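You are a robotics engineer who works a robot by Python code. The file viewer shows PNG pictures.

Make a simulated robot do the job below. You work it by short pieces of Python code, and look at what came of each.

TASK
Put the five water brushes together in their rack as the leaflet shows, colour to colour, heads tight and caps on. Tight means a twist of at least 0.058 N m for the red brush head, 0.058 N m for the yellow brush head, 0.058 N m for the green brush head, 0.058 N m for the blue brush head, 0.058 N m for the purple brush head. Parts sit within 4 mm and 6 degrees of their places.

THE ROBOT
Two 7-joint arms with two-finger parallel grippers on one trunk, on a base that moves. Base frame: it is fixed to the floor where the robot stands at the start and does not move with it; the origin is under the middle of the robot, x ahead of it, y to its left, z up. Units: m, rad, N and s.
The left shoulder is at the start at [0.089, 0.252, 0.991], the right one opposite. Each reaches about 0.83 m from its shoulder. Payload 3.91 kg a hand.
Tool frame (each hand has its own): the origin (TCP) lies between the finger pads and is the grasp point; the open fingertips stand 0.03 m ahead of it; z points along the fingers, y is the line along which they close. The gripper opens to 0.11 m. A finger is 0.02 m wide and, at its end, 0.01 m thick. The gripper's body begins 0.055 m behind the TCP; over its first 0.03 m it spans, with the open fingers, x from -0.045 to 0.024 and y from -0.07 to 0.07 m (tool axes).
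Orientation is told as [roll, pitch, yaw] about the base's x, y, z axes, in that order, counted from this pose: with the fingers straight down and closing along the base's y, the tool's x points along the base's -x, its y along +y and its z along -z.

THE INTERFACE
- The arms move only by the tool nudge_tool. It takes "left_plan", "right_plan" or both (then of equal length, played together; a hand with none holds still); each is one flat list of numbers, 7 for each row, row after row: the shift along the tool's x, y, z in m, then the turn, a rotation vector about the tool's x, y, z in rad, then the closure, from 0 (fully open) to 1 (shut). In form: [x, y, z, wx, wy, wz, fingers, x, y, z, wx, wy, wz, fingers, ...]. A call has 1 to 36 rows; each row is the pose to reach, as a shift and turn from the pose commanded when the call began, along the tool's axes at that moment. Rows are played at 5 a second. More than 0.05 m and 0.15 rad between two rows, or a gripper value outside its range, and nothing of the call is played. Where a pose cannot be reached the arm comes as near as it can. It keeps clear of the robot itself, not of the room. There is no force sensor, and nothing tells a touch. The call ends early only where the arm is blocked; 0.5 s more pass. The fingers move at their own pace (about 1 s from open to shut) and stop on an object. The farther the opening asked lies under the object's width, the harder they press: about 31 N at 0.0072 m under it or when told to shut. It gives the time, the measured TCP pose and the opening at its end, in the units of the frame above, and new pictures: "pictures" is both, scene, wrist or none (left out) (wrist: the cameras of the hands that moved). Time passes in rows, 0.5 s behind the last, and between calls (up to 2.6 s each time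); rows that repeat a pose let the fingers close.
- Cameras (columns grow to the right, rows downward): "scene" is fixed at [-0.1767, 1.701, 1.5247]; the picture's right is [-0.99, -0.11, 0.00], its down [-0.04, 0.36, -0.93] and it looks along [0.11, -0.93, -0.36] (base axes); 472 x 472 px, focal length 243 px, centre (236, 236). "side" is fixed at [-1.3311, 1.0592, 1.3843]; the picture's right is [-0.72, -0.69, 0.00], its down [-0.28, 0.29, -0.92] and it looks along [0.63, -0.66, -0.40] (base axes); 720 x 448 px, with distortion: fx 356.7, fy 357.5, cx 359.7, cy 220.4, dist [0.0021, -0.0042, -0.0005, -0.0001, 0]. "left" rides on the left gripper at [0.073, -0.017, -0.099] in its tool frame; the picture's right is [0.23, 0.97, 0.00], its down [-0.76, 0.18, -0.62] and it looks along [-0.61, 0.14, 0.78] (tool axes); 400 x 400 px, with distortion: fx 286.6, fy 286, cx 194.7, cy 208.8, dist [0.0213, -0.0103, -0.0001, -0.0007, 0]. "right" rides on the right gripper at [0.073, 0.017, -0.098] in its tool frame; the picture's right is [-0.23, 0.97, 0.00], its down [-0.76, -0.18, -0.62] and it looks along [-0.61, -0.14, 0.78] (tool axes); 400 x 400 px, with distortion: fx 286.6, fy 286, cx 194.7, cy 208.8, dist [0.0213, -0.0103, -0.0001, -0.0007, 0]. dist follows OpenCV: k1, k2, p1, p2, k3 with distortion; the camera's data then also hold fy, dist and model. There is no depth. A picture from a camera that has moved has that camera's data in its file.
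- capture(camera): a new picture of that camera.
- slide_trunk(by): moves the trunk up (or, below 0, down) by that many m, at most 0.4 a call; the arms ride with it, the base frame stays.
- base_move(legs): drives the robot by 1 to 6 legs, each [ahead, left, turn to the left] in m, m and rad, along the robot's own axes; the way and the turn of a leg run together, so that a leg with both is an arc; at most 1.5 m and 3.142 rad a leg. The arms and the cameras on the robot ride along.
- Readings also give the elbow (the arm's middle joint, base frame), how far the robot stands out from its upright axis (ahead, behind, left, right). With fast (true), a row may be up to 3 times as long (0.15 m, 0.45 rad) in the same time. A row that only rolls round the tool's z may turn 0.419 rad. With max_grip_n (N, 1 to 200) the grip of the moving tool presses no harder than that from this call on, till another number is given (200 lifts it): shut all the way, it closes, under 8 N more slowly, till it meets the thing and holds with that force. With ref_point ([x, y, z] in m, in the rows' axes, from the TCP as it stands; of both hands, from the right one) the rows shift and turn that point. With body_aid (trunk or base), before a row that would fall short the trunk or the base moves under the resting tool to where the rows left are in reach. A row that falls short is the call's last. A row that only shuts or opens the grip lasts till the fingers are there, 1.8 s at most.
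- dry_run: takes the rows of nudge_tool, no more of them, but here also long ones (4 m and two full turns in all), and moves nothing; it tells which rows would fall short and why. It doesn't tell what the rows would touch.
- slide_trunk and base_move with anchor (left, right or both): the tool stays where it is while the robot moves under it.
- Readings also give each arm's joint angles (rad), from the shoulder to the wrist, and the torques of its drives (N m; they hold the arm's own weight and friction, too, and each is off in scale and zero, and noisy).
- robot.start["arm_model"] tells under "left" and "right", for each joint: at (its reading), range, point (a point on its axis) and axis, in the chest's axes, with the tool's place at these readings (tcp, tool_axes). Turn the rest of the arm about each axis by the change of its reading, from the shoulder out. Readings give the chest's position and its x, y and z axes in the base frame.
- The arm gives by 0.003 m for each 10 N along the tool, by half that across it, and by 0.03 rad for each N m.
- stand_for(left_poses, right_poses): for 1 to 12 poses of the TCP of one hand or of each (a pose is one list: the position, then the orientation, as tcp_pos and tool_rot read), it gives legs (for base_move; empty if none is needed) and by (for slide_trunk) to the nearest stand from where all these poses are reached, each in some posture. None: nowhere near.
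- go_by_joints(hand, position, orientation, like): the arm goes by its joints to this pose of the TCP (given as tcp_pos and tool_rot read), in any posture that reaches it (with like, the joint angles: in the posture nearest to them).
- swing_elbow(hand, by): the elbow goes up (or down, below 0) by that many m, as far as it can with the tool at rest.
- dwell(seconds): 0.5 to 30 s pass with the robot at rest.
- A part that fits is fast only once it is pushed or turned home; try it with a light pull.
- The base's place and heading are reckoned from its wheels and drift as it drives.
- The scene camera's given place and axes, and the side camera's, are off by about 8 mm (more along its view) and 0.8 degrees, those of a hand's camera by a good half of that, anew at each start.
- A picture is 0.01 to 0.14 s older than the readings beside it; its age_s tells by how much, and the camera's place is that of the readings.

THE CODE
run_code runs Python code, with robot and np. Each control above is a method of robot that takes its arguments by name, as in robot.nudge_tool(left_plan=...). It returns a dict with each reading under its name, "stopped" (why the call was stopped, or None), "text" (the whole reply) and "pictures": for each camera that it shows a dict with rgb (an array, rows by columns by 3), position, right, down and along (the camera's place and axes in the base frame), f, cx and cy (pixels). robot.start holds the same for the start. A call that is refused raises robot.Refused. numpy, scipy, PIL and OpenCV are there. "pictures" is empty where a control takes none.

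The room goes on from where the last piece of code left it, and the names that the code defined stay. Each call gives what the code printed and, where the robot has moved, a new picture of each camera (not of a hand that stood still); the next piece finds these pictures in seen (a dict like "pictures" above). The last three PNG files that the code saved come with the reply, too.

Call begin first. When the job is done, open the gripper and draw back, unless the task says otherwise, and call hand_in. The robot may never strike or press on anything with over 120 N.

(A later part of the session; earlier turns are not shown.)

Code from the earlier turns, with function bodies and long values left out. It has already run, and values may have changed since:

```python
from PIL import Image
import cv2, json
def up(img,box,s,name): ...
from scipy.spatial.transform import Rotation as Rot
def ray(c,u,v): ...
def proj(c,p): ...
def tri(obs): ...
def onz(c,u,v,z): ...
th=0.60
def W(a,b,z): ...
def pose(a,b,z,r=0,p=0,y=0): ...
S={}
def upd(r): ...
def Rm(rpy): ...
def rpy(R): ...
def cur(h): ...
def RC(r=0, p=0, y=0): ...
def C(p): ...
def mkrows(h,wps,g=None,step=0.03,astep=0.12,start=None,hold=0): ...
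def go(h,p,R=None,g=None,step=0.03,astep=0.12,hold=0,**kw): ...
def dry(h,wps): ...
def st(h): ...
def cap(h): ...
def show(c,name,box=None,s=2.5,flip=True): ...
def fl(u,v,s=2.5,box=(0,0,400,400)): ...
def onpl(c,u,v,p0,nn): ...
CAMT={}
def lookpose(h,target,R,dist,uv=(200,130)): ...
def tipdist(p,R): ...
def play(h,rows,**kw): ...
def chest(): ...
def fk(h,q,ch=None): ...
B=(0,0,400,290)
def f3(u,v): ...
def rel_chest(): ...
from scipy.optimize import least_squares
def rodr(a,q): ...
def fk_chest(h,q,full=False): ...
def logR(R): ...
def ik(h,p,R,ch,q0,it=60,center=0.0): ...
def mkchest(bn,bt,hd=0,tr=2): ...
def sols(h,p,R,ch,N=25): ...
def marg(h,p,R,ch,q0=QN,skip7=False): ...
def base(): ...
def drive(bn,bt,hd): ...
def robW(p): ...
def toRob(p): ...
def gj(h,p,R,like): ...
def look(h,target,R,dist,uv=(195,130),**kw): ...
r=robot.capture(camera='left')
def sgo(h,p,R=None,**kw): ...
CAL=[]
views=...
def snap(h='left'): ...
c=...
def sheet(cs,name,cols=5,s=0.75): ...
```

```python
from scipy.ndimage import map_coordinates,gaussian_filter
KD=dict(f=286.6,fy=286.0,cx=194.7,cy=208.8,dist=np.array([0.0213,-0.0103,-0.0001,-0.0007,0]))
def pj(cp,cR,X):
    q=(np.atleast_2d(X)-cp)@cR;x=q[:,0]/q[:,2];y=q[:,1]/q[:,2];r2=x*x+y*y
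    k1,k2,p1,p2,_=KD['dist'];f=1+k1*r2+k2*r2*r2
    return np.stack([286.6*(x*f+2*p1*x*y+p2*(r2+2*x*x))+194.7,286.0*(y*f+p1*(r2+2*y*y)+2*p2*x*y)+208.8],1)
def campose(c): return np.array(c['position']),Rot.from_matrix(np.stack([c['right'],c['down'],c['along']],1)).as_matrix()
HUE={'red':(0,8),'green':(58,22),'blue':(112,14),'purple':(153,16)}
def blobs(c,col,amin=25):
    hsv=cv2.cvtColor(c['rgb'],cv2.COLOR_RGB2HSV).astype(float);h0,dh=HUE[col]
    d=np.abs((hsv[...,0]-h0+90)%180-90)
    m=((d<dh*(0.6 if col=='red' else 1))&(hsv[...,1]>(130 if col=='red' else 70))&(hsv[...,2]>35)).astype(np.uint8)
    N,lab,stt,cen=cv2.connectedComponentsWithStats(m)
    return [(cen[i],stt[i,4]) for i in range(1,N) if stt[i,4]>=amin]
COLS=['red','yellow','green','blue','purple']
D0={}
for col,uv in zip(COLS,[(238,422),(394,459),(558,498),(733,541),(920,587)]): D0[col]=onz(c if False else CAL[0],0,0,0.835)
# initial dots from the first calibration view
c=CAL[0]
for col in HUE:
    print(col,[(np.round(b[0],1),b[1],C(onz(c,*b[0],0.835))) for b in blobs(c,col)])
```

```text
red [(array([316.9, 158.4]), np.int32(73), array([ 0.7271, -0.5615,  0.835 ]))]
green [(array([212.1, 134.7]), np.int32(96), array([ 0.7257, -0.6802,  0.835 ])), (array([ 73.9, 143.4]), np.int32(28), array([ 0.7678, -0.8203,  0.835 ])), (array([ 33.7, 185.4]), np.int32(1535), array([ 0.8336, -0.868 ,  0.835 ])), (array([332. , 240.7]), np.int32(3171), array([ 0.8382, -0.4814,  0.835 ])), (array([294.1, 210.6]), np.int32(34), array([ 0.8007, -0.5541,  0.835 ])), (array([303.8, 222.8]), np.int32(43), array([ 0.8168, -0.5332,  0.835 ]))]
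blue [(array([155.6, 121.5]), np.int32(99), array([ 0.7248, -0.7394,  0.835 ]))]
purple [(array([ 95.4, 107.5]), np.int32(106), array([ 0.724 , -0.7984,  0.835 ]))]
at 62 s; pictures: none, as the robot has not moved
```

```python
D0={'red':W(0.7271,-0.5615,.835),'green':W(0.7257,-0.6802,.835),'blue':W(0.7248,-0.7394,.835),'purple':W(0.724,-0.7984,.835)}
OBS=[]
for i,c in enumerate(CAL):
    for col,X in D0.items():
        uv=pj(*campose(c),X)[0]
        if not(8<uv[0]<392 and 8<uv[1]<235):continue
        bl=[b for b in blobs(c,col) if np.linalg.norm(b[0]-uv)<16 and b[1]<600]
        if bl: OBS.append((i,col,max(bl,key=lambda b:b[1])[0]))
print(len(OBS))
keys=list(D0)
def rv2(v): return cv2.Rodrigues(np.array(v,float))[0]
NOM=(np.array([0.073,-0.017,-0.0987]),Rot.from_matrix(CAMT['left'][1]).as_matrix())
# mean nominal mount
NOM=(np.mean([c['tR'].T@(c['position']-c['tp']) for c in CAL],0),Rot.from_matrix(np.array([c['tR'].T@campose(c)[1] for c in CAL])).mean().as_matrix());print(NOM)
def tcp_from(c,w):
    cp,cR=campose(c);R2=cR@NOM[1].T;p2=cp-R2@NOM[0]
    return c['tp']*(1-w)+p2*w,c['tR']@rv2(w*logR(c['tR'].T@R2))
for w in (0,0.5,1):
    TP=[tcp_from(c,w) for c in CAL]
    def f(x):
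        out=[]
        for i,col,uv in OBS:
            p,R=TP[i];k=keys.index(col)
            out.append(pj(p+R@(NOM[0]+x[:3]),R@NOM[1]@rv2(x[3:6]),D0[col]+x[6+3*k:9+3*k])[0]-uv)
        return np.concatenate(out)
    s=least_squares(f,np.zeros(18),loss='soft_l1',x_scale=0.001);print(w,np.sqrt(np.mean(s.fun**2)),s.x[:6],[C(D0[col]+s.x[6+3*k:9+3*k]) for k,col in enumerate(keys)])
```

```text
47
(array([ 0.0731, -0.0169, -0.0987]), array([[ 0.2269, -0.7616, -0.607 ],
       [ 0.9739,  0.1776,  0.1412],
       [ 0.0002, -0.6232,  0.7821]]))
0 0.5797576141169924 [ 0.0064 -0.0026 -0.0076  0.0004  0.0048 -0.0106] [array([ 0.7212, -0.5618,  0.839 ]), array([ 0.7212, -0.6816,  0.839 ]), array([ 0.7211, -0.7414,  0.8392]), array([ 0.7212, -0.8013,  0.8394])]
0.5 0.2975420606123148 [ 0.0063 -0.0025 -0.009   0.001   0.0025 -0.0061] [array([ 0.7219, -0.5617,  0.8401]), array([ 0.7213, -0.6818,  0.84  ]), array([ 0.721 , -0.7417,  0.84  ]), array([ 0.7206, -0.8018,  0.84  ])]
1 0.38190114825501953 [ 0.0061 -0.0023 -0.0108  0.0025  0.0001 -0.0014] [array([ 0.7225, -0.5615,  0.8411]), array([ 0.7214, -0.6819,  0.8409]), array([ 0.7208, -0.7421,  0.8407]), array([ 0.72  , -0.8023,  0.8406])]
at 62 s; pictures: none, as the robot has not moved
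```

```python
MNT=[NOM[0]+np.array([0.0063,-0.0025,-0.009]),NOM[1]@rv2([0.001,0.0025,-0.0061])]
def tpose(c): return tcp_from(c,0.5)
def cam(c,d=None):
    p,R=tpose(c)
    if d is not None: p=p+d[:3];R=rv2(d[3:6])@R
    return p+R@MNT[0],R@MNT[1]
def Rz(a): return np.array([[np.cos(a),-np.sin(a),0],[np.sin(a),np.cos(a),0],[0,0,1]])
GM=np.zeros((400,400),np.uint8)
cv2.fillPoly(GM,[np.array([(0,228),(400,284),(400,400),(0,400)])],1)
GM_body=GM.copy()
cv2.fillPoly(GM,[np.array([(0,185),(35,150),(52,149),(70,125),(96,129),(96,170),(50,245),(0,240)]),np.array([(296,173),(316,177),(332,208),(345,212),(392,290),(305,280),(279,203)])],1)
def sample(img,pts):
    return np.stack([map_coordinates(img[...,k],[pts[...,1],pts[...,0]],order=1,mode='nearest') for k in range(img.shape[2])],-1)
def prep(c):
    if 'lg' not in c:
        im=c['rgb'].astype(float)
        c['lg']=np.stack([gaussian_filter(im[...,k],0.5) for k in range(3)],-1)
    return c['lg']
def edges(c,cp,cR,X,T,rng_=3.0,mask=None,thr=5,sig=None):
    img=prep(c);uv=pj(cp,cR,X);d=pj(cp,cR,X+T*1e-4)-uv;d/=np.linalg.norm(d,axis=1)[:,None]+1e-12
    nr=np.stack([d[:,1],-d[:,0]],1);s=np.arange(-rng_-0.75,rng_+0.76,0.25)
    prof=sum(sample(img,uv[:,None]+nr[:,None]*s[None,:,None]+d[:,None]*o) for o in(-0.7,0,0.7))/3
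    g=np.linalg.norm(prof[:,4:]-prof[:,:-4],axis=2);ss=s[2:-2]
    g=gaussian_filter(g,(0,1.0),mode='nearest')
    gw=g*np.exp(-ss**2/(2*(sig or rng_*1.2)**2))
    k=np.argmax(gw,1);ok=(k>0)&(k<len(ss)-1);k=np.clip(k,1,len(ss)-2);ii=np.arange(len(k))
    a,b,cc=g[ii,k-1],g[ii,k],g[ii,k+1];off=np.clip(0.5*(a-cc)/(a-2*b+cc-1e-9),-1.5,1.5)
    e=uv+nr*(ss[k]+off*0.25)[:,None]
    ok&=(b>thr)&(uv[:,0]>4)&(uv[:,0]<395)&(uv[:,1]>4)&(uv[:,1]<395)&(((X-cp)@cR)[:,2]>0.02)
    m=GM if mask is None else mask
    ui=np.clip(np.round(uv).astype(int),0,399);ok&=m[ui[:,1],ui[:,0]]==0
    return e,nr,ok
def seg(a,b,k,m=0.12):
    a=np.array(a,float);b=np.array(b,float);u=np.linspace(m,1-m,k)[:,None];d=(b-a)/np.linalg.norm(b-a)
    return a+(b-a)*u,np.tile(d,(k,1))
def circ(cn,r,k=16,a0=0,a1=2*np.pi):
    a=np.linspace(a0,a1,k,endpoint=False)+(a1-a0)/k/2
    return np.array(cn)+r*np.stack([np.cos(a),np.sin(a),0*a],1),np.stack([-np.sin(a),np.cos(a),0*a],1)
def cat(L): return np.concatenate([l[0] for l in L]),np.concatenate([l[1] for l in L])
# rack dims: pitch, sock hx, hy, dot dx, dot r, top x-, x+, y half
RD=np.array([0.06,0.0066,0.0088,-0.02,0.006,-0.032,0.025,0.15])
def rackmodel(D,socks=range(5),outline=True):
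    L=[]
    for i in range(5):
        y=(2-i)*D[0]
        if i in socks:
            cs=[(-D[1],y-D[2],0),(D[1],y-D[2],0),(D[1],y+D[2],0),(-D[1],y+D[2],0)]
            for j in range(4):L.append(seg(cs[j],cs[(j+1)%4],4,0.22))
        L.append(circ((D[3],y,0),D[4],16))
    if outline:
        cs=[(D[5],-D[7],0),(D[6],-D[7],0),(D[6],D[7],0),(D[5],D[7],0)]
        for j in range(4):L.append(seg(cs[j],cs[(j+1)%4],8 if j%2==0 else 24,0.08))
    return cat(L)
def place(M,ps): R=Rz(ps[3]+th);return M[0]@R.T+W(ps[0],ps[1],ps[2]),M[1]@R.T
def overlay(c,cp,cR,Xs,name=None,box=(0,0,400,290),s=3,pts2=None,ret=False):
    x0,y0,x1,y1=box
    im=np.array(Image.fromarray(c['rgb']).crop(box).resize((int((x1-x0)*s),int((y1-y0)*s)),Image.BICUBIC))
    if not isinstance(Xs,list):Xs=[Xs]
    for X,colr in zip(Xs,[(0,255,255),(255,0,255),(0,255,0),(255,255,0)]*5):
        if len(X)==0: continue
        for u,v in pj(cp,cR,X):
            if abs(u)<2000 and abs(v)<2000: cv2.circle(im,(int(((u+0.5-x0)*s-0.5)*16),int(((v+0.5-y0)*s-0.5)*16)),18,colr,-1,cv2.LINE_AA,4)
    if pts2 is not None:
        for u,v in pts2: cv2.circle(im,(int(((u+0.5-x0)*s-0.5)*16),int(((v+0.5-y0)*s-0.5)*16)),14,(255,255,0),-1,cv2.LINE_AA,4)
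    im=Image.fromarray(im).rotate(180)
    if name: im.save(name)
    return im
RK=np.array([0.7413,-0.6818,0.840,-0.005])
overlay(CAL[1],*cam(CAL[1]),place(rackmodel(RD),RK)[0],'a.png')
overlay(CAL[9],*cam(CAL[9]),place(rackmodel(RD),RK)[0],'b.png')
```

```text
at 62 s; pictures: a.png, b.png
```

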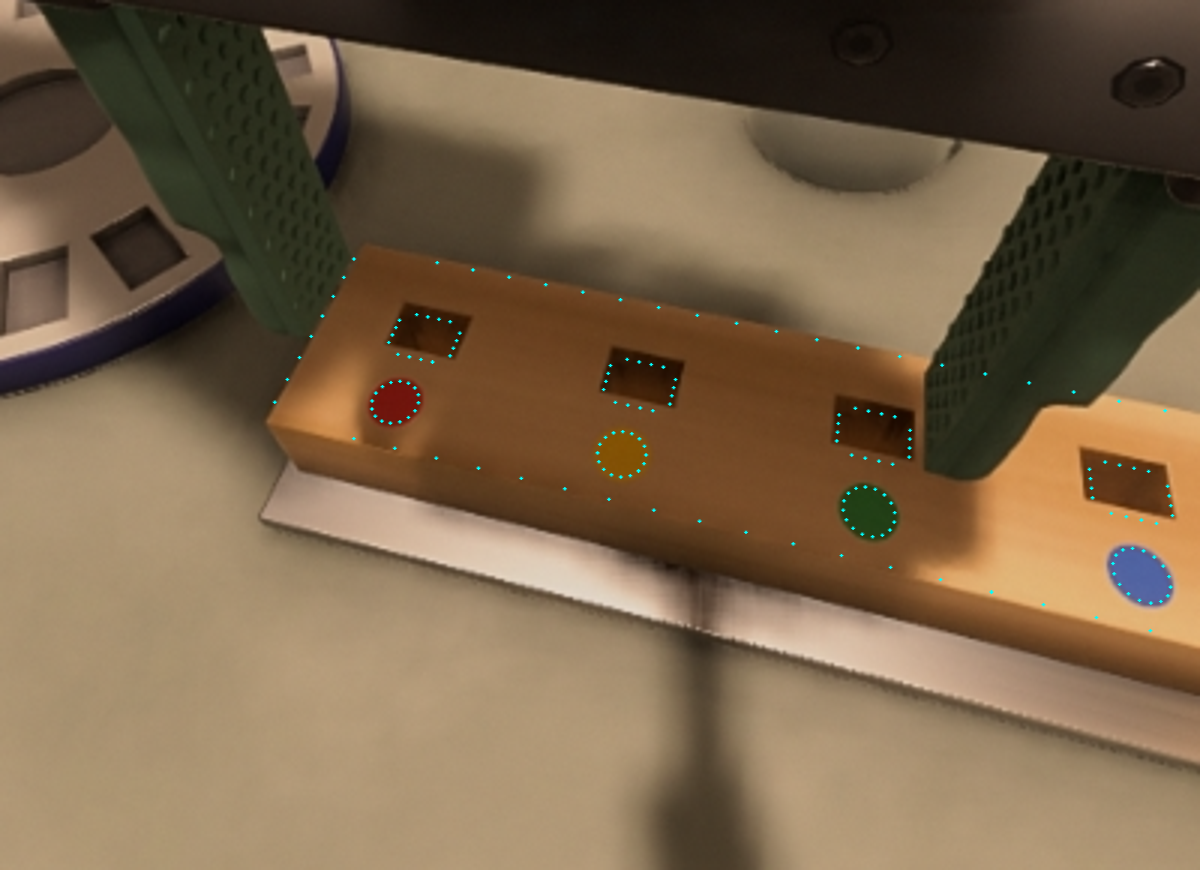

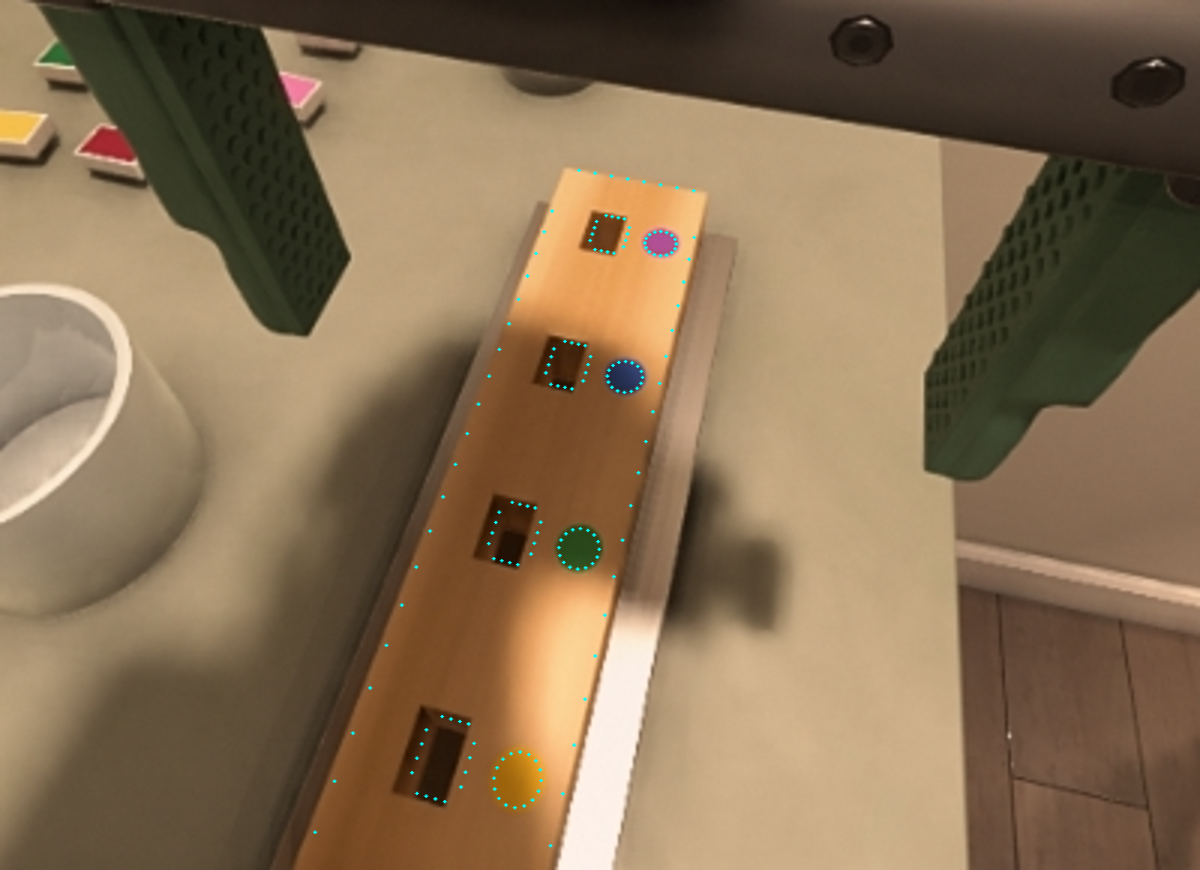

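```python
RD=np.array([0.06,0.007,0.0095,-0.0225,0.0065,-0.035,0.025,0.15]);RK=np.array([0.7438,-0.6818,0.840,-0.005])
NV=len(CAL);DV=np.zeros((NV,6));M0=[MNT[0].copy(),MNT[1].copy()];TPs=[tpose(c) for c in CAL]
x=np.zeros(6+4+8+1+NV*6)
SP,SR=0.00045,0.001
def unpack(x): return (M0[0]+x[:3],M0[1]@rv2(x[3:6])),RK+x[6:10],RD+x[10:18],x[18],x[19:].reshape(NV,6)
def rmod(D,dz,ps):
    X,T=rackmodel(D);X=X.copy()
    isdot=np.concatenate([np.r_[np.zeros(16),np.ones(16)]]*5+[np.zeros(64)])>0
    X[isdot,2]+=dz
    return place((X,T),ps)
def camv(i,m,dv):
    p,R=TPs[i];p=p+dv[:3];R=rv2(dv[3:])@R;return p+R@m[0],R@m[1]
from scipy.sparse import lil_matrix
for it,rg in enumerate((3.0,2.0,1.5,1.5)):
    m,ps,D,dz,dv=unpack(x);X,T=rmod(D,dz,ps)
    E=[edges(CAL[i],*camv(i,m,dv[i]),X,T,rg,thr=8) for i in range(NV)]
    def f(x):
        m,ps,D,dz,dv=unpack(x);X,T=rmod(D,dz,ps);out=[]
        for i,(e,nr,ok) in enumerate(E):
            r=((pj(*camv(i,m,dv[i]),X[ok])-e[ok])*nr[ok]).sum(1)/0.3
            out.append(np.sign(r)*np.sqrt(np.log1p(r*r))*0.5)
        out.append((dv/np.r_[[SP]*3,[SR]*3]).ravel())
        return np.concatenate(out)
    s=least_squares(f,x,x_scale=0.001,max_nfev=12);x=s.x
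    m,ps,D,dz,dv=unpack(x);X,T=rmod(D,dz,ps)
    rr=np.concatenate([((pj(*camv(i,m,dv[i]),X[ok])-e[ok])*nr[ok]).sum(1) for i,(e,nr,ok) in enumerate(E)])
    print(len(rr),'med',np.median(np.abs(rr)),'mount',m[0]*1000,logR(NOM[1].T@m[1]),'rack',ps,'D',D*1000,dz*1000,'dv',dv.std(0)*1000)
cov=np.linalg.inv(s.jac.T@s.jac);print(np.sqrt(np.diag(cov))[:19]*1000)
overlay(CAL[1],*camv(1,m,dv[1]),X,'a.png')
```

```text
2668 med 0.09401763295314072 mount [  79.8158  -18.715  -108.4837] [ 0.0013 -0.0003 -0.0065] rack [ 0.7443 -0.6819  0.8397 -0.0069] D [ 60.1026   7.0272  10.0456 -23.045    6.8179 -35.995   24.0268 150.1541] 0.5283004282295083 dv [0.2428 0.162  0.2786 0.2183 0.1942 0.3683]
2663 med 0.09182513568422157 mount [  79.8112  -18.7101 -108.4795] [ 0.0013 -0.0003 -0.0064] rack [ 0.7443 -0.6819  0.8397 -0.007 ] D [ 60.101    7.0269  10.0479 -23.0478   6.8215 -35.991   24.0229 150.1615] 0.5313472018585556 dv [0.2459 0.1608 0.282  0.2181 0.1991 0.3748]
2665 med 0.09159898821756479 mount [  79.8095  -18.7122 -108.4828] [ 0.0013 -0.0003 -0.0064] rack [ 0.7443 -0.6819  0.8397 -0.007 ] D [ 60.1014   7.0269  10.0486 -23.048    6.8216 -35.9872  24.0255 150.1633] 0.5324030739719072 dv [0.2458 0.1609 0.2829 0.2178 0.1999 0.3765]
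2665 med 0.09124403368180849 mount [  79.8095  -18.7121 -108.4827] [ 0.0013 -0.0003 -0.0064] rack [ 0.7443 -0.6819  0.8397 -0.007 ] D [ 60.1014   7.0269  10.0486 -23.048    6.8216 -35.9873  24.0255 150.1633] 0.532304558703229 dv [0.2458 0.1609 0.2829 0.2177 0.1998 0.3764]
[0.4073 0.3171 0.8103 1.012  1.2994 1.0157 0.1845 0.158  0.4795 1.4859 0.1782 0.0369 0.0405 0.0823 0.028  0.1223 0.0937 0.4494 0.0564]
at 62 s; pictures: a.png
```

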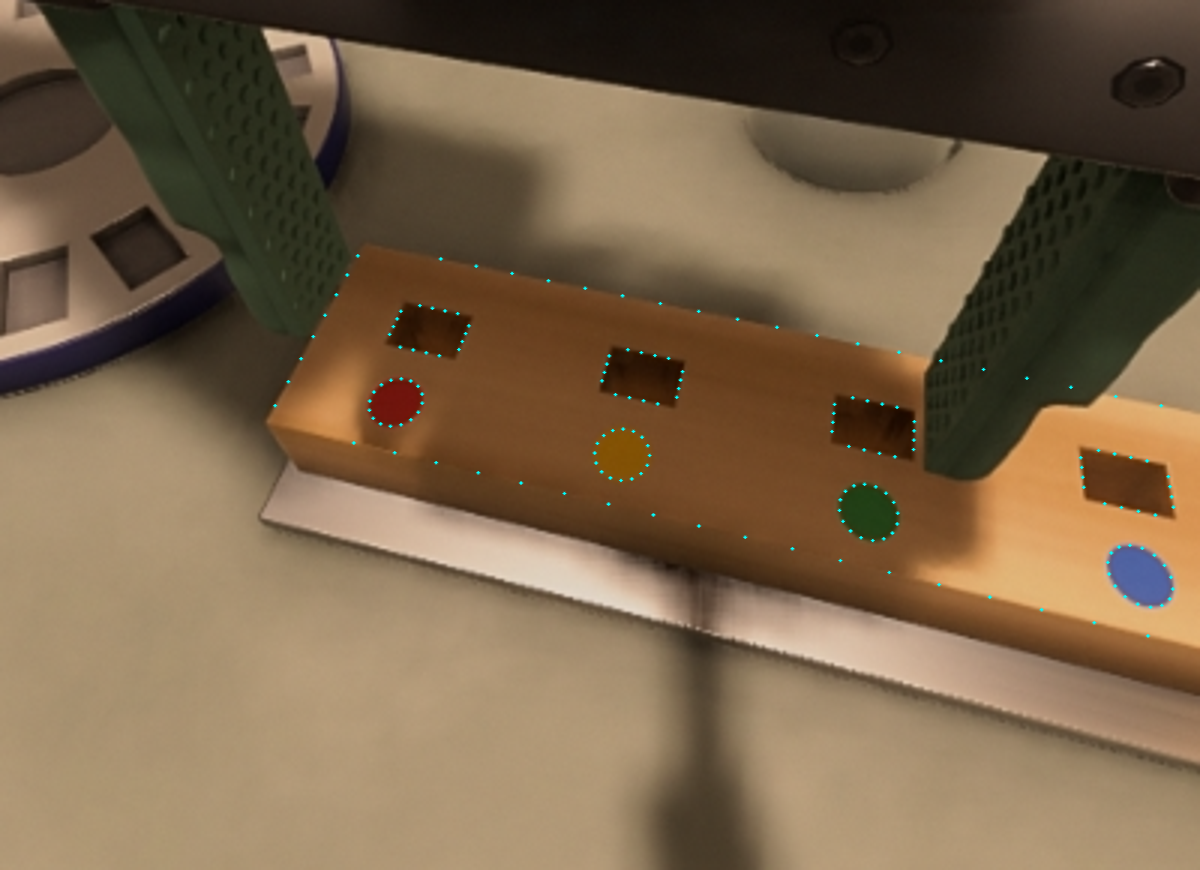

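```python
RD=np.array([0.06,0.007,0.010,-0.023,0.0068,-0.036,0.024,0.15]);x[10:18]=0
free=np.r_[0:10,18:len(x)]
def g(y):
    xx=x.copy();xx[free]=y;return f(xx)
s=least_squares(g,x[free],x_scale=0.001,max_nfev=15);x[free]=s.x
m,ps,D,dz,dv=unpack(x);print(m[0]*1000,logR(NOM[1].T@m[1]),ps,dz,dv.std(0)*1000,np.sqrt(np.diag(np.linalg.inv(s.jac.T@s.jac)))[:10]*1000)
MNT=[m[0].copy(),m[1].copy()];RK=ps.copy();DOTZ=0.0005
def rackM(socks=range(5),outline=True):
    L=[]
    for i in range(5):
        y=(2-i)*0.06
        if i in socks:
            cs=[(-.007,y-.01,0),(.007,y-.01,0),(.007,y+.01,0),(-.007,y+.01,0)]
            for j in range(4):L.append(seg(cs[j],cs[(j+1)%4],4,0.22))
        L.append(circ((-.023,y,DOTZ),.0068,16))
    if outline:
        cs=[(-.036,-.15,0),(.024,-.15,0),(.024,.15,0),(-.036,.15,0)]
        for j in range(4):L.append(seg(cs[j],cs[(j+1)%4],8 if j%2==0 else 24,0.08))
    return cat(L)
def rob(r,s=0.3): r=r/s;return np.sign(r)*np.sqrt(np.log1p(r*r))*0.5
def fitview(c,XT,rgs=(3,2,1.5),mask=None,sp=0.0006,sr=0.0008,d0=None):
    # corrects the tool pose of this view against a known model
    X,T=XT;d=np.zeros(6) if d0 is None else d0.copy();p0,R0_=tpose(c)
    def cm(d): R=rv2(d[3:])@R0_;return p0+d[:3]+R@MNT[0],R@MNT[1]
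    for rg in rgs:
        e,nr,ok=edges(c,*cm(d),X,T,rg,mask,thr=8)
        def f(d): return np.r_[rob(((pj(*cm(d),X[ok])-e[ok])*nr[ok]).sum(1),0.3 if rg<2.5 else 0.8),d[:3]/sp,d[3:]/sr]
        d=least_squares(f,d,x_scale=0.001).x
    r=((pj(*cm(d),X[ok])-e[ok])*nr[ok]).sum(1)
    return p0+d[:3],rv2(d[3:])@R0_,d,(int(ok.sum()),round(float(np.median(np.abs(r))),2))
# small step test, open loop
sgo('left',W(0.70,-0.68,0.97),RC(0,0,-1.57));sgo('left',W(0.70,-0.68,0.97),RC(0,0,0),hold=2)
XT=place(rackM(),RK)
c=snap();pa,Ra,d,q_=fitview(c,XT);print(d*1000,q_)
for dd in [(0,0,0),(0,0,0),(0.001,0,0),(0.001,0,0),(-0.001,0,0),(0,0.001,0),(0,-0.0005,0),(0,0,0.01),(0,0,0.01),(0,0,-0.02),(0.0003,0,0)]:
    play('left',[list(dd)+[0,0,0,0.0]]*2)
    c=snap();pb,Rb,d,q_=fitview(c,XT)
    print(np.array(dd)*1000,np.round(Ra.T@(pb-pa)*1000,2),np.round(logR(Ra.T@Rb)*1000,1),'read err',np.round(d[:3]*1000,2),q_)
    pa,Ra=pb,Rb
```

```text
[  79.7095  -18.7363 -108.135 ] [ 0.0011 -0.0002 -0.0065] [ 0.7443 -0.682   0.8397 -0.0068] 0.0005177107357027119 [0.2482 0.1656 0.2833 0.2185 0.2099 0.3596] [0.2705 0.3147 0.4874 0.9787 1.2975 1.0111 0.154  0.1522 0.4748 1.4813]
[-0.2091 -0.2017  0.224  -0.2087 -0.1373 -0.0472] (192, 0.09)
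[0 0 0] [-0.12  0.07  0.04] [0.1 1.  2.8] read err [-0.16 -0.11  0.24] (194, 0.09)
[0 0 0] [-0.05  0.02 -0.02] [ 0.  -0.   0.1] read err [-0.14 -0.16  0.21] (195, 0.1)
[1. 0. 0.] [ 1.3  -0.4  -0.12] [-0.1  0.7 -0.8] read err [ 0.19 -0.2  -0.12] (190, 0.09)
[1. 0. 0.] [1.14 0.36 0.07] [-0.2 -0.5  0. ] read err [-1.01 -0.49  0.15] (191, 0.1)
[-1.  0.  0.] [-0.99 -0.29 -0.12] [0.9 0.7 0.3] read err [ 0.03 -0.18  0.41] (190, 0.11)
[0. 1. 0.] [0.68 1.46 0.2 ] [ 0.2 -1.2  1.1] read err [ 0.15 -0.27  0.37] (192, 0.07)
[ 0.  -0.5  0. ] [-0.12 -0.05 -0.07] [ 0.2  0.  -1.1] read err [ 0.09 -0.29  0.39] (193, 0.1)
[ 0.  0. 10.] [-0.07 -0.29  9.74] [-0.2  0.1 -0.1] read err [ 0.09 -0.17  0.31] (180, 0.08)
[ 0.  0. 10.] [-0.1  -0.16 10.9 ] [-0.2  0.4  0.1] read err [ 0.06 -0.97  0.12] (174, 0.08)
[  0.   0. -20.] [  0.5    0.3  -20.22] [1.1 0.3 0.8] read err [-0.65 -0.37 -0.37] (193, 0.09)
[0.3 0.  0. ] [ 0.01 -0.07  0.23] [-0.8 -0.5 -1. ] read err [-0.56 -0.51 -0.46] (193, 0.09)
at 75 s; pictures: scene, left, side
```

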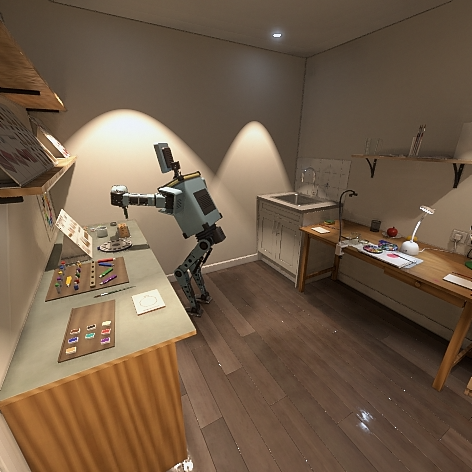

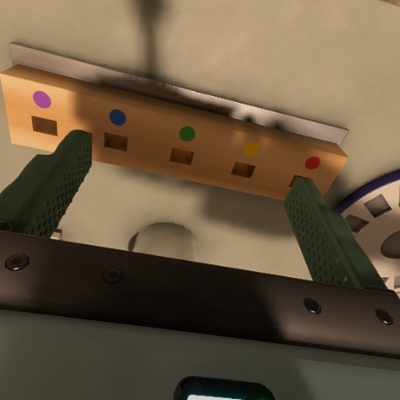

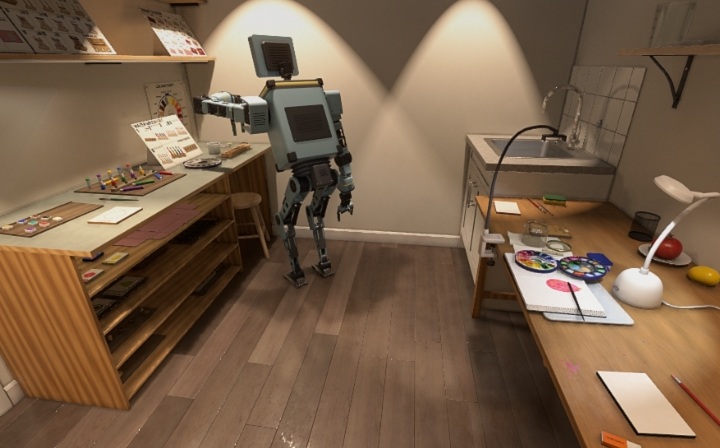

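```python
def grip(wd,h='left',n_=2,**kw):
    g=float(np.clip(1-wd/0.11,0,1));r=play(h,[[0,0,0,0,0,0,g]]*n_,**kw);return S[h+'_grip_width']
def fingerM(w):
    L=[]
    for s_ in(-1,1):
        y=s_*w/2
        L+=[seg((0.01,y,-0.03),(0.01,y,0.03),13,0),seg((-0.01,y,-0.03),(-0.01,y,0.03),13,0),seg((-0.01,y,0.03),(0.01,y,0.03),7,0),seg((0.01,y,0.03),(0.01,y+s_*0.01,0.03),4,0)]
    return cat(L)
sgo('left',W(0.66,-0.62,0.97),RC(0,0,0))
c=snap();FO=c;overlay(c,MNT[0],MNT[1],fingerM(S['left_grip_width'])[0],'a.png')
print(grip(0.03));c=snap();F30=c;overlay(c,MNT[0],MNT[1],fingerM(S['left_grip_width'])[0],'b.png',(100,110,300,280),6)
print(grip(0.008));c=snap();F8=c;overlay(c,MNT[0],MNT[1],fingerM(S['left_grip_width'])[0],'c.png',(100,110,300,280),6)
```

```text
0.0307
0.009
at 78 s; pictures: scene, left, side, a.png, b.png, c.png
```

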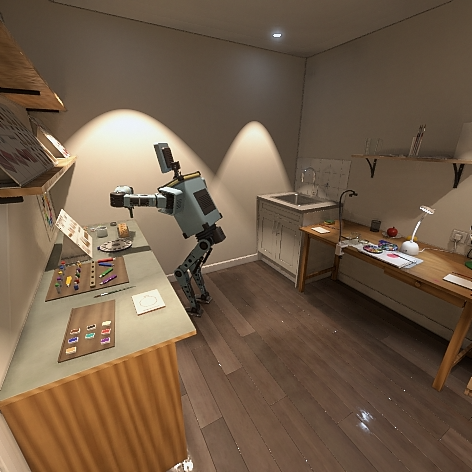

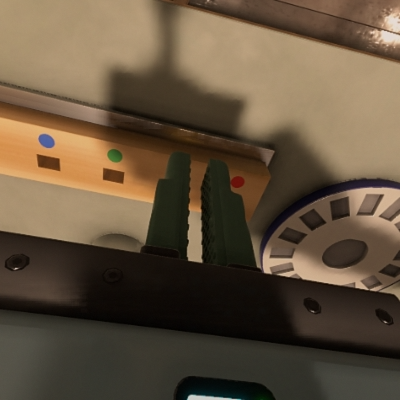

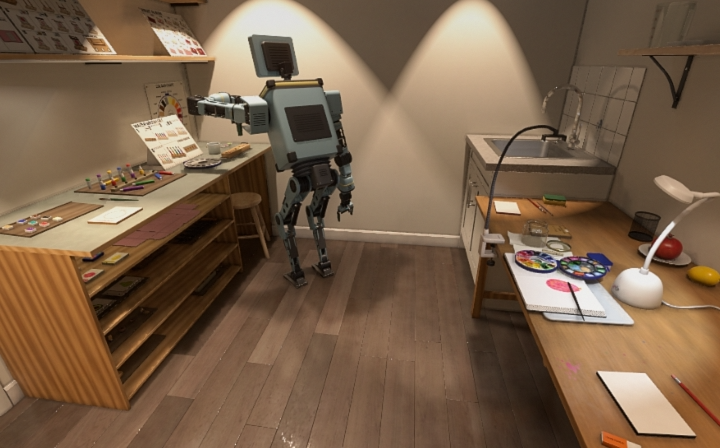

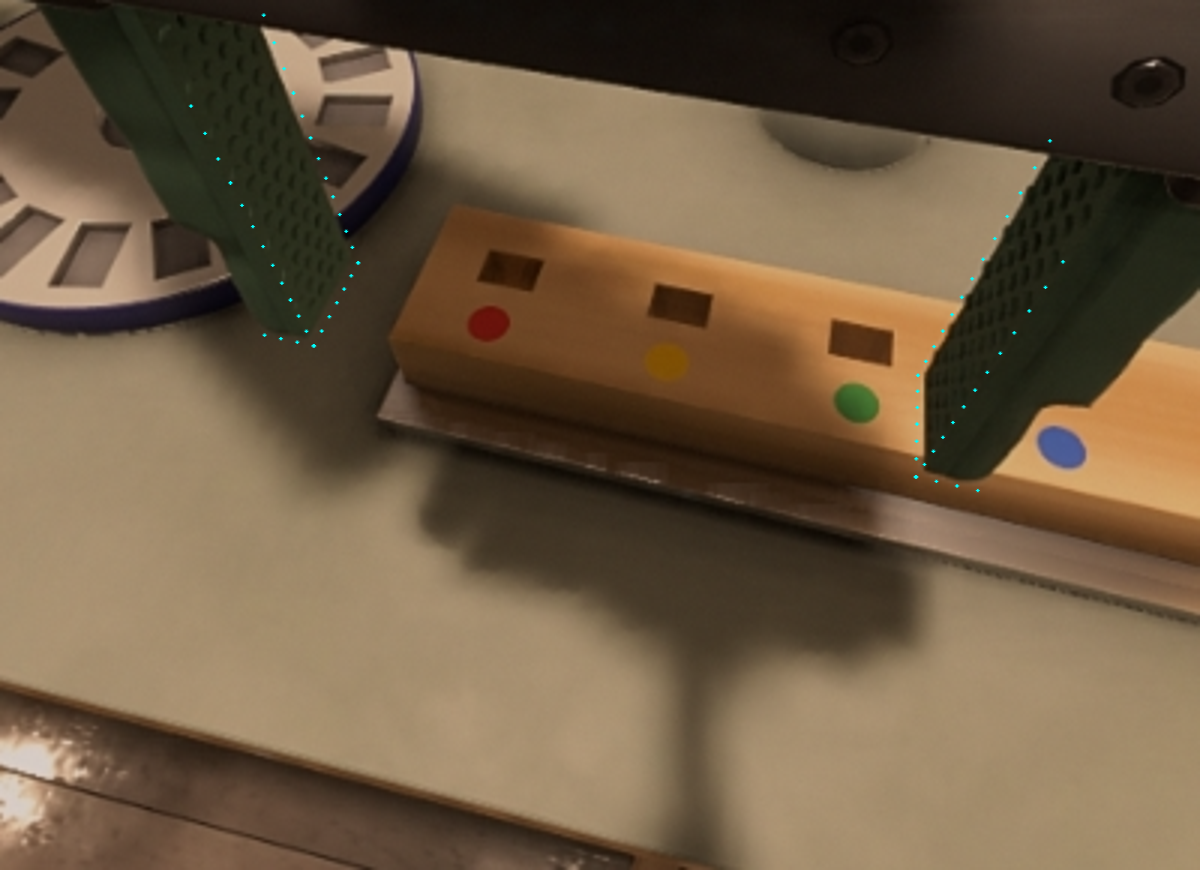

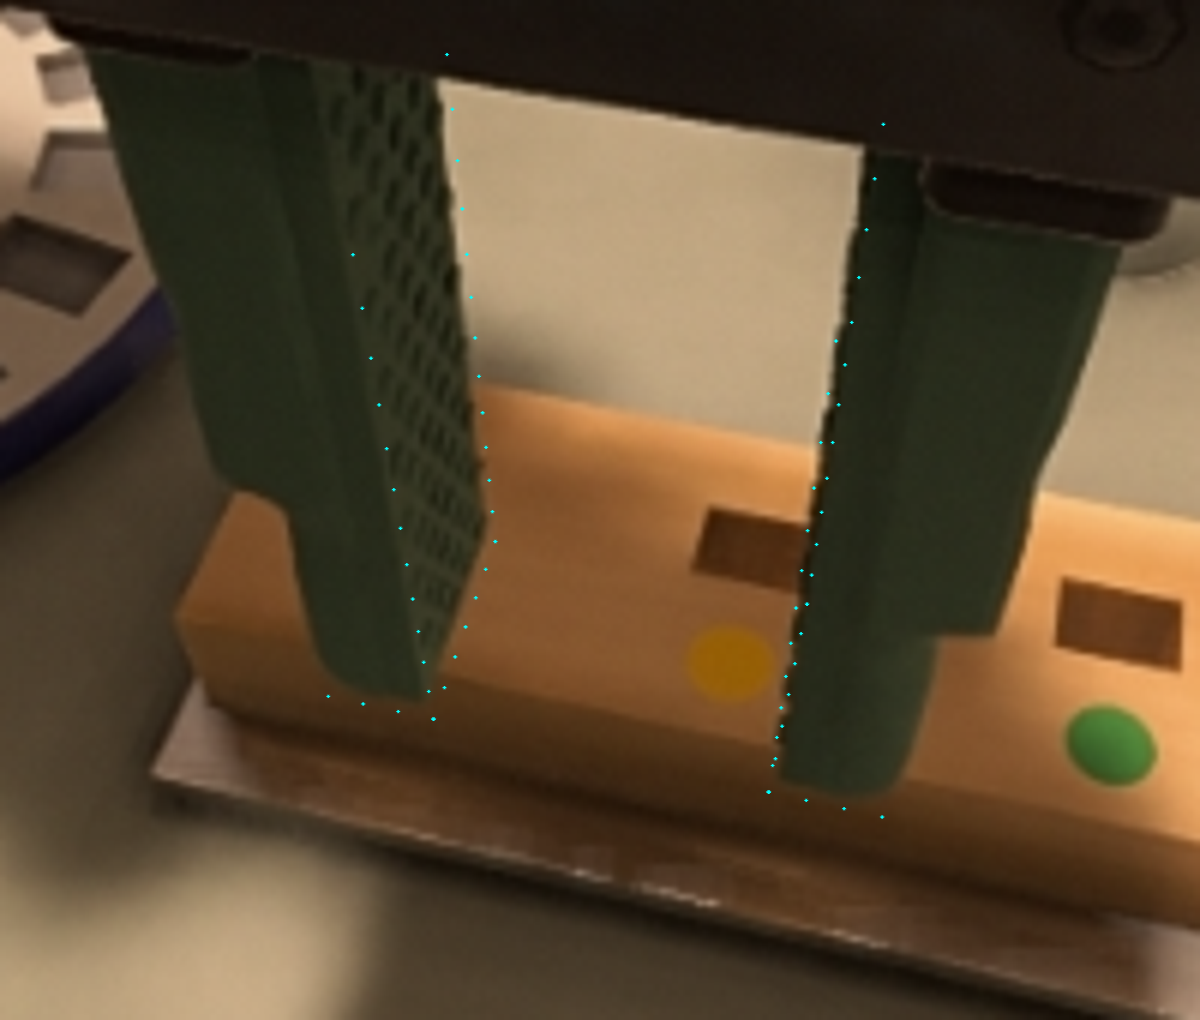

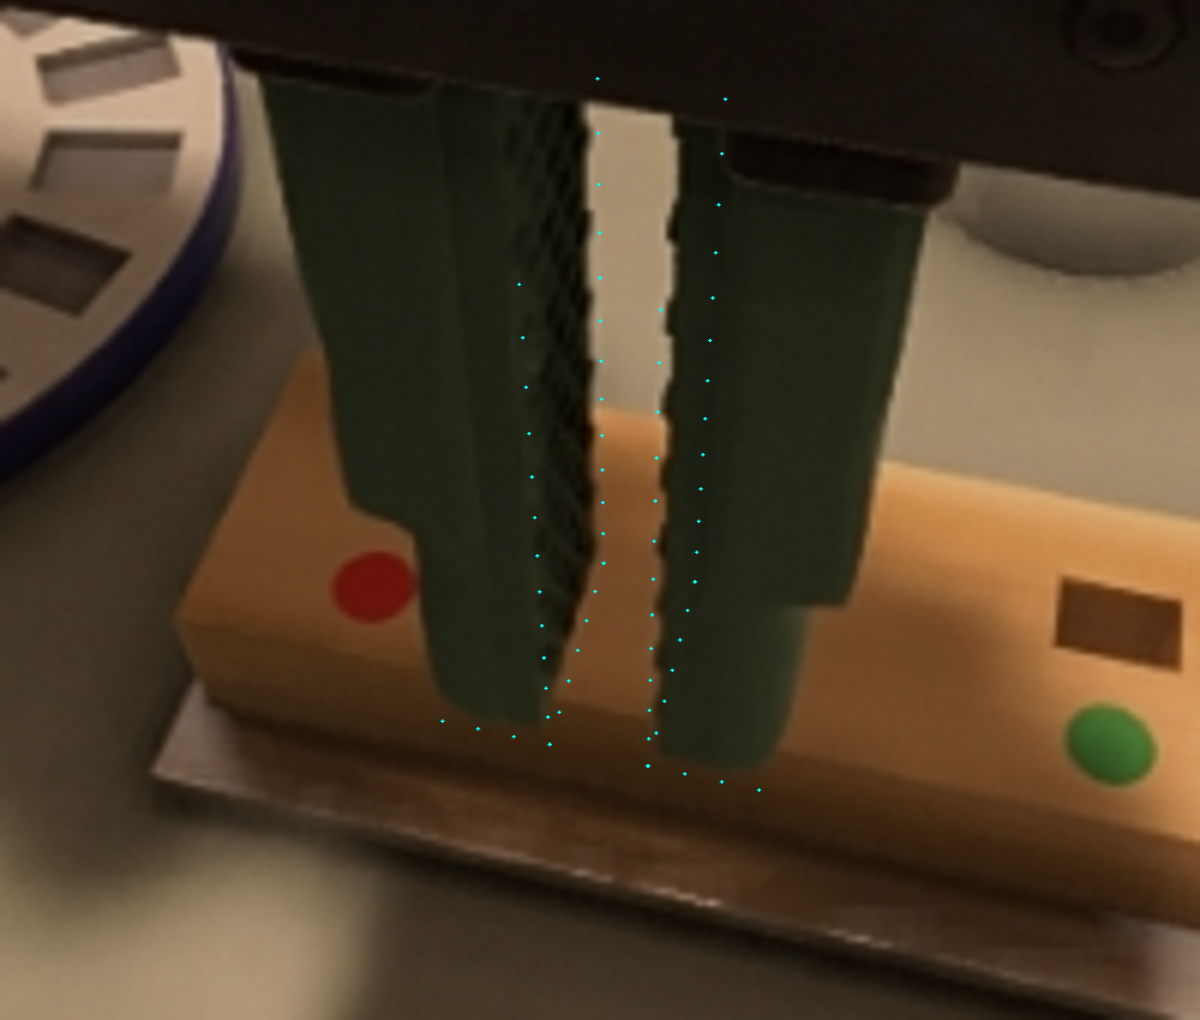

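```python
grip(0.11)
RKbase=base().copy();print(RKbase)
sgo('left',W(0.66,-0.62,1.0),RC(0,0,0))
drive(0.30,0.10,-0.79);st('left')
MV=[]
for o,d,tg in [((0,0,0),0.30,(0.90,0.02)),((0,0,0),0.28,(1.04,0.02)),((0,0,-1.57),0.28,(0.92,0.02)),((0,0,-1.57),0.28,(1.05,0.02))]:
    R=RC(*o);p=lookpose('left',W(*tg,0.81),R,d,(195,120));print(C(p))
    if sgo('left',p,R,hold=1) is None: continue
    MV.append(snap());st('left')
sheet(MV,'a.png',2,2)
```

```text
[ 0.1913 -0.4528 -0.784 ]
base [ 0.2977  0.0848 -0.783 ] 
left C [ 0.7655 -0.082   0.999 ] rpy [-0.008  0.001 -0.011] w 0.1099 q [2.281, 0.848, -1.62, 2.016, 1.749, -1.606, 1.946] elb [0.8508 0.215  1.1693]
[0.866  0.0124 0.9918]
left C [0.8653 0.0111 0.9921] rpy [ 0.    -0.002  0.001] w 0.1099 q [2.264, 1.166, -1.623, 1.962, 1.693, -1.663, 1.585] elb [0.8396 0.3166 1.1514]
[1.0131 0.0141 0.9732]
left C [1.0111 0.0144 0.9751] rpy [-0.     0.005 -0.   ] w 0.1099 q [2.201, 1.045, -1.644, 1.377, 1.632, -1.63, 1.117] elb [0.8503 0.2768 1.1419]
[0.914  0.0469 0.9732]
left C [0.9153 0.0473 0.9724] rpy [ 0.004  0.002 -1.568] w 0.1099 q [2.197, 1.253, -1.609, 1.861, 1.632, -1.646, -0.176] elb [0.8306 0.3445 1.137 ]
[1.044  0.0469 0.9732]
left C [1.043  0.0472 0.9715] rpy [ 0.002  0.002 -1.568] w 0.1099 q [2.178, 1.073, -1.618, 1.276, 1.606, -1.637, -0.581] elb [0.8474 0.2866 1.1399]
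at 93 s; pictures: scene, right, left, side, a.png
```

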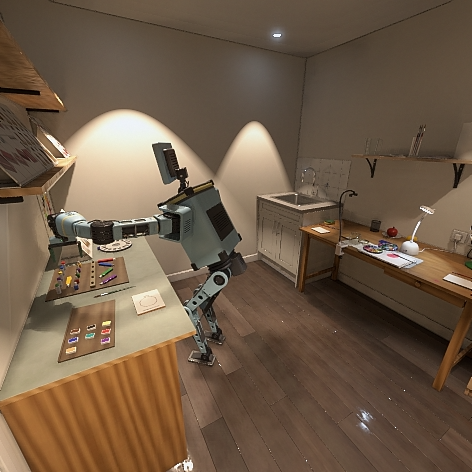

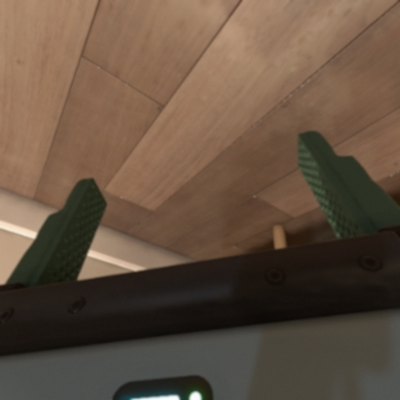

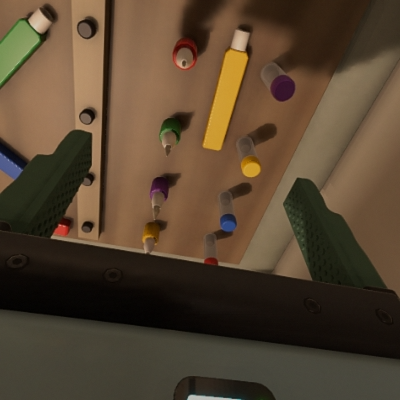

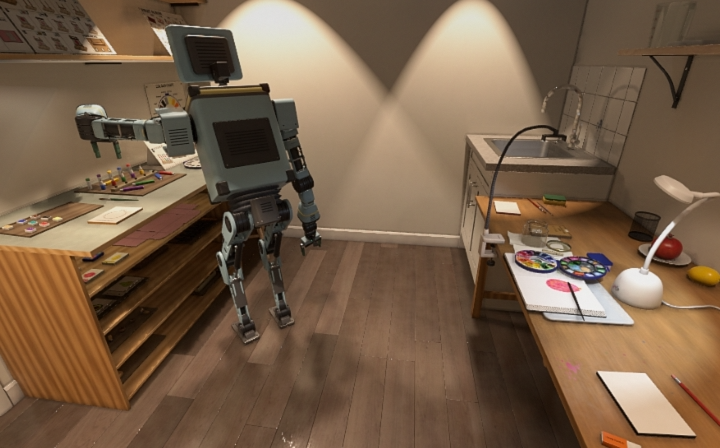

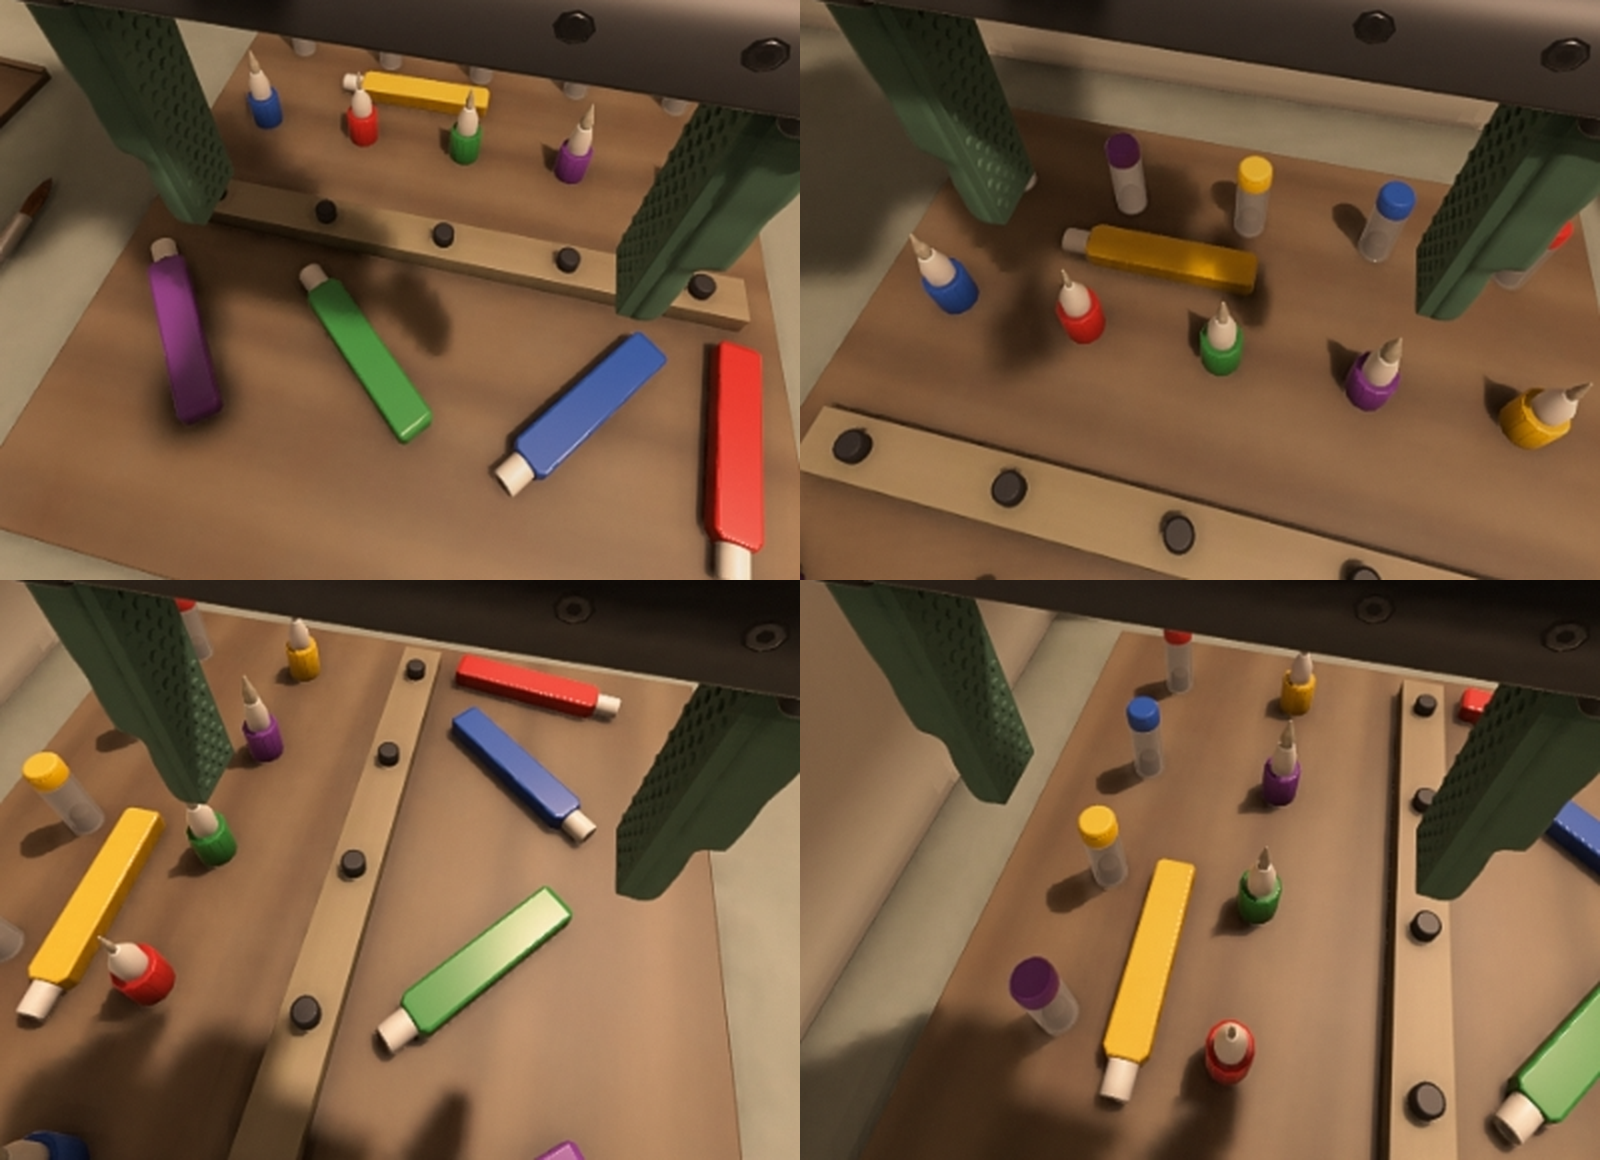

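```python
KM=np.array([[286.6,0,194.7],[0,286.0,208.8],[0,0,1]])
def rayp(cp,cR,u,v):
    q=cv2.undistortPoints(np.array([[[u,v]]],float),KM,KD['dist'])[0,0];r=cR@np.r_[q,1];return cp,r/np.linalg.norm(r)
def tric(obs):
    A=np.zeros((3,3));b=np.zeros(3);L=[]
    for c,u,v in obs:
        o,r=rayp(*cam(c),u,v);M=np.eye(3)-np.outer(r,r);A+=M;b+=M@o;L.append((o,M))
    p=np.linalg.solve(A,b);return p,[round(float(np.linalg.norm(M@(p-o)))*1000,1) for o,M in L]
def onzc(c,u,v,z):
    o,r=rayp(*cam(c),u,v);return o+r*(z-o[2])/r[2]
def sh(x,y):
    i=int(x//800)+2*int(y//580);return (MV[i],400-(x%800)/2-0.5,290-(y%580)/2-0.5)
for nm,pts in [('cap yellow top',[(1255,168),(44,768),(1098,822)]),('cap blue top',[(1396,195),(1144,710)]),('cap purple top',[(1122,148),(1034,977)]),
  ('tip green',[(471,90),(1223,302),(1266,848)]),('tip purple',[(592,105),(1400,338),(246,677),(1290,720)]),('tip red',[(1062,270),(98,937),(1232,1025)]),('tip blue',[(252,53),(910,233)]),
  ('plug2',[(326,209),(1008,489),(305,1012),(1428,1101)]),('plug3',[(443,233),(1180,535),(352,861),(1428,924)]),('plug4',[(568,257),(388,751)]),('plug5',[(703,284),(416,667),(1426,703)]),
  ('green barrel end top',[(416,431),(561,898)]),('blue end top',[(654,345),(463,713)]),('yellow end top',[(1257,268),(143,810),(1177,861)]),('strip corner',[(747,283),(408,646),(1403,682)]),('mat corner',[(1123,632)])]:
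    if len(pts)>1:
        p,e=tric([sh(*q) for q in pts]);print(nm,C(p),e)
show(MV[1],'a.png',(60,40,360,230),5);show(MV[2],'b.png',(100,20,400,230),5)
```

```text
cap yellow top [1.1011 0.0131 0.8612] [1.5, 1.2, 0.5]
cap blue top [ 1.1012 -0.0534  0.8625] [0.6, 0.6]
cap purple top [1.1004 0.0803 0.8608] [0.2, 0.2]
tip green [1.0273 0.0127 0.868 ] [0.9, 0.9, 0.5]
tip purple [ 1.0272 -0.0553  0.8715] [0.9, 1.0, 1.4, 0.6]
tip red [1.0265 0.0803 0.8679] [0.2, 0.4, 0.2]
tip blue [1.0281 0.1503 0.8668] [1.2, 1.2]
plug2 [0.9513 0.0797 0.8296] [0.3, 0.3, 0.4, 0.2]
plug3 [0.9519 0.0116 0.8302] [0.9, 0.8, 0.4, 0.3]
plug4 [ 0.9516 -0.055   0.8322] [0.4, 0.4]
plug5 [ 0.9528 -0.1237  0.8304] [0.4, 0.8, 0.5]
green barrel end top [0.852  0.0038 0.8232] [0.9, 0.9]
blue end top [ 0.9178 -0.1009  0.8222] [0.1, 0.1]
yellow end top [1.07   0.0041 0.8212] [1.2, 0.4, 0.9]
strip corner [ 0.9644 -0.1498  0.8212] [0.3, 1.5, 1.5]
at 93 s; pictures: a.png, b.png
```

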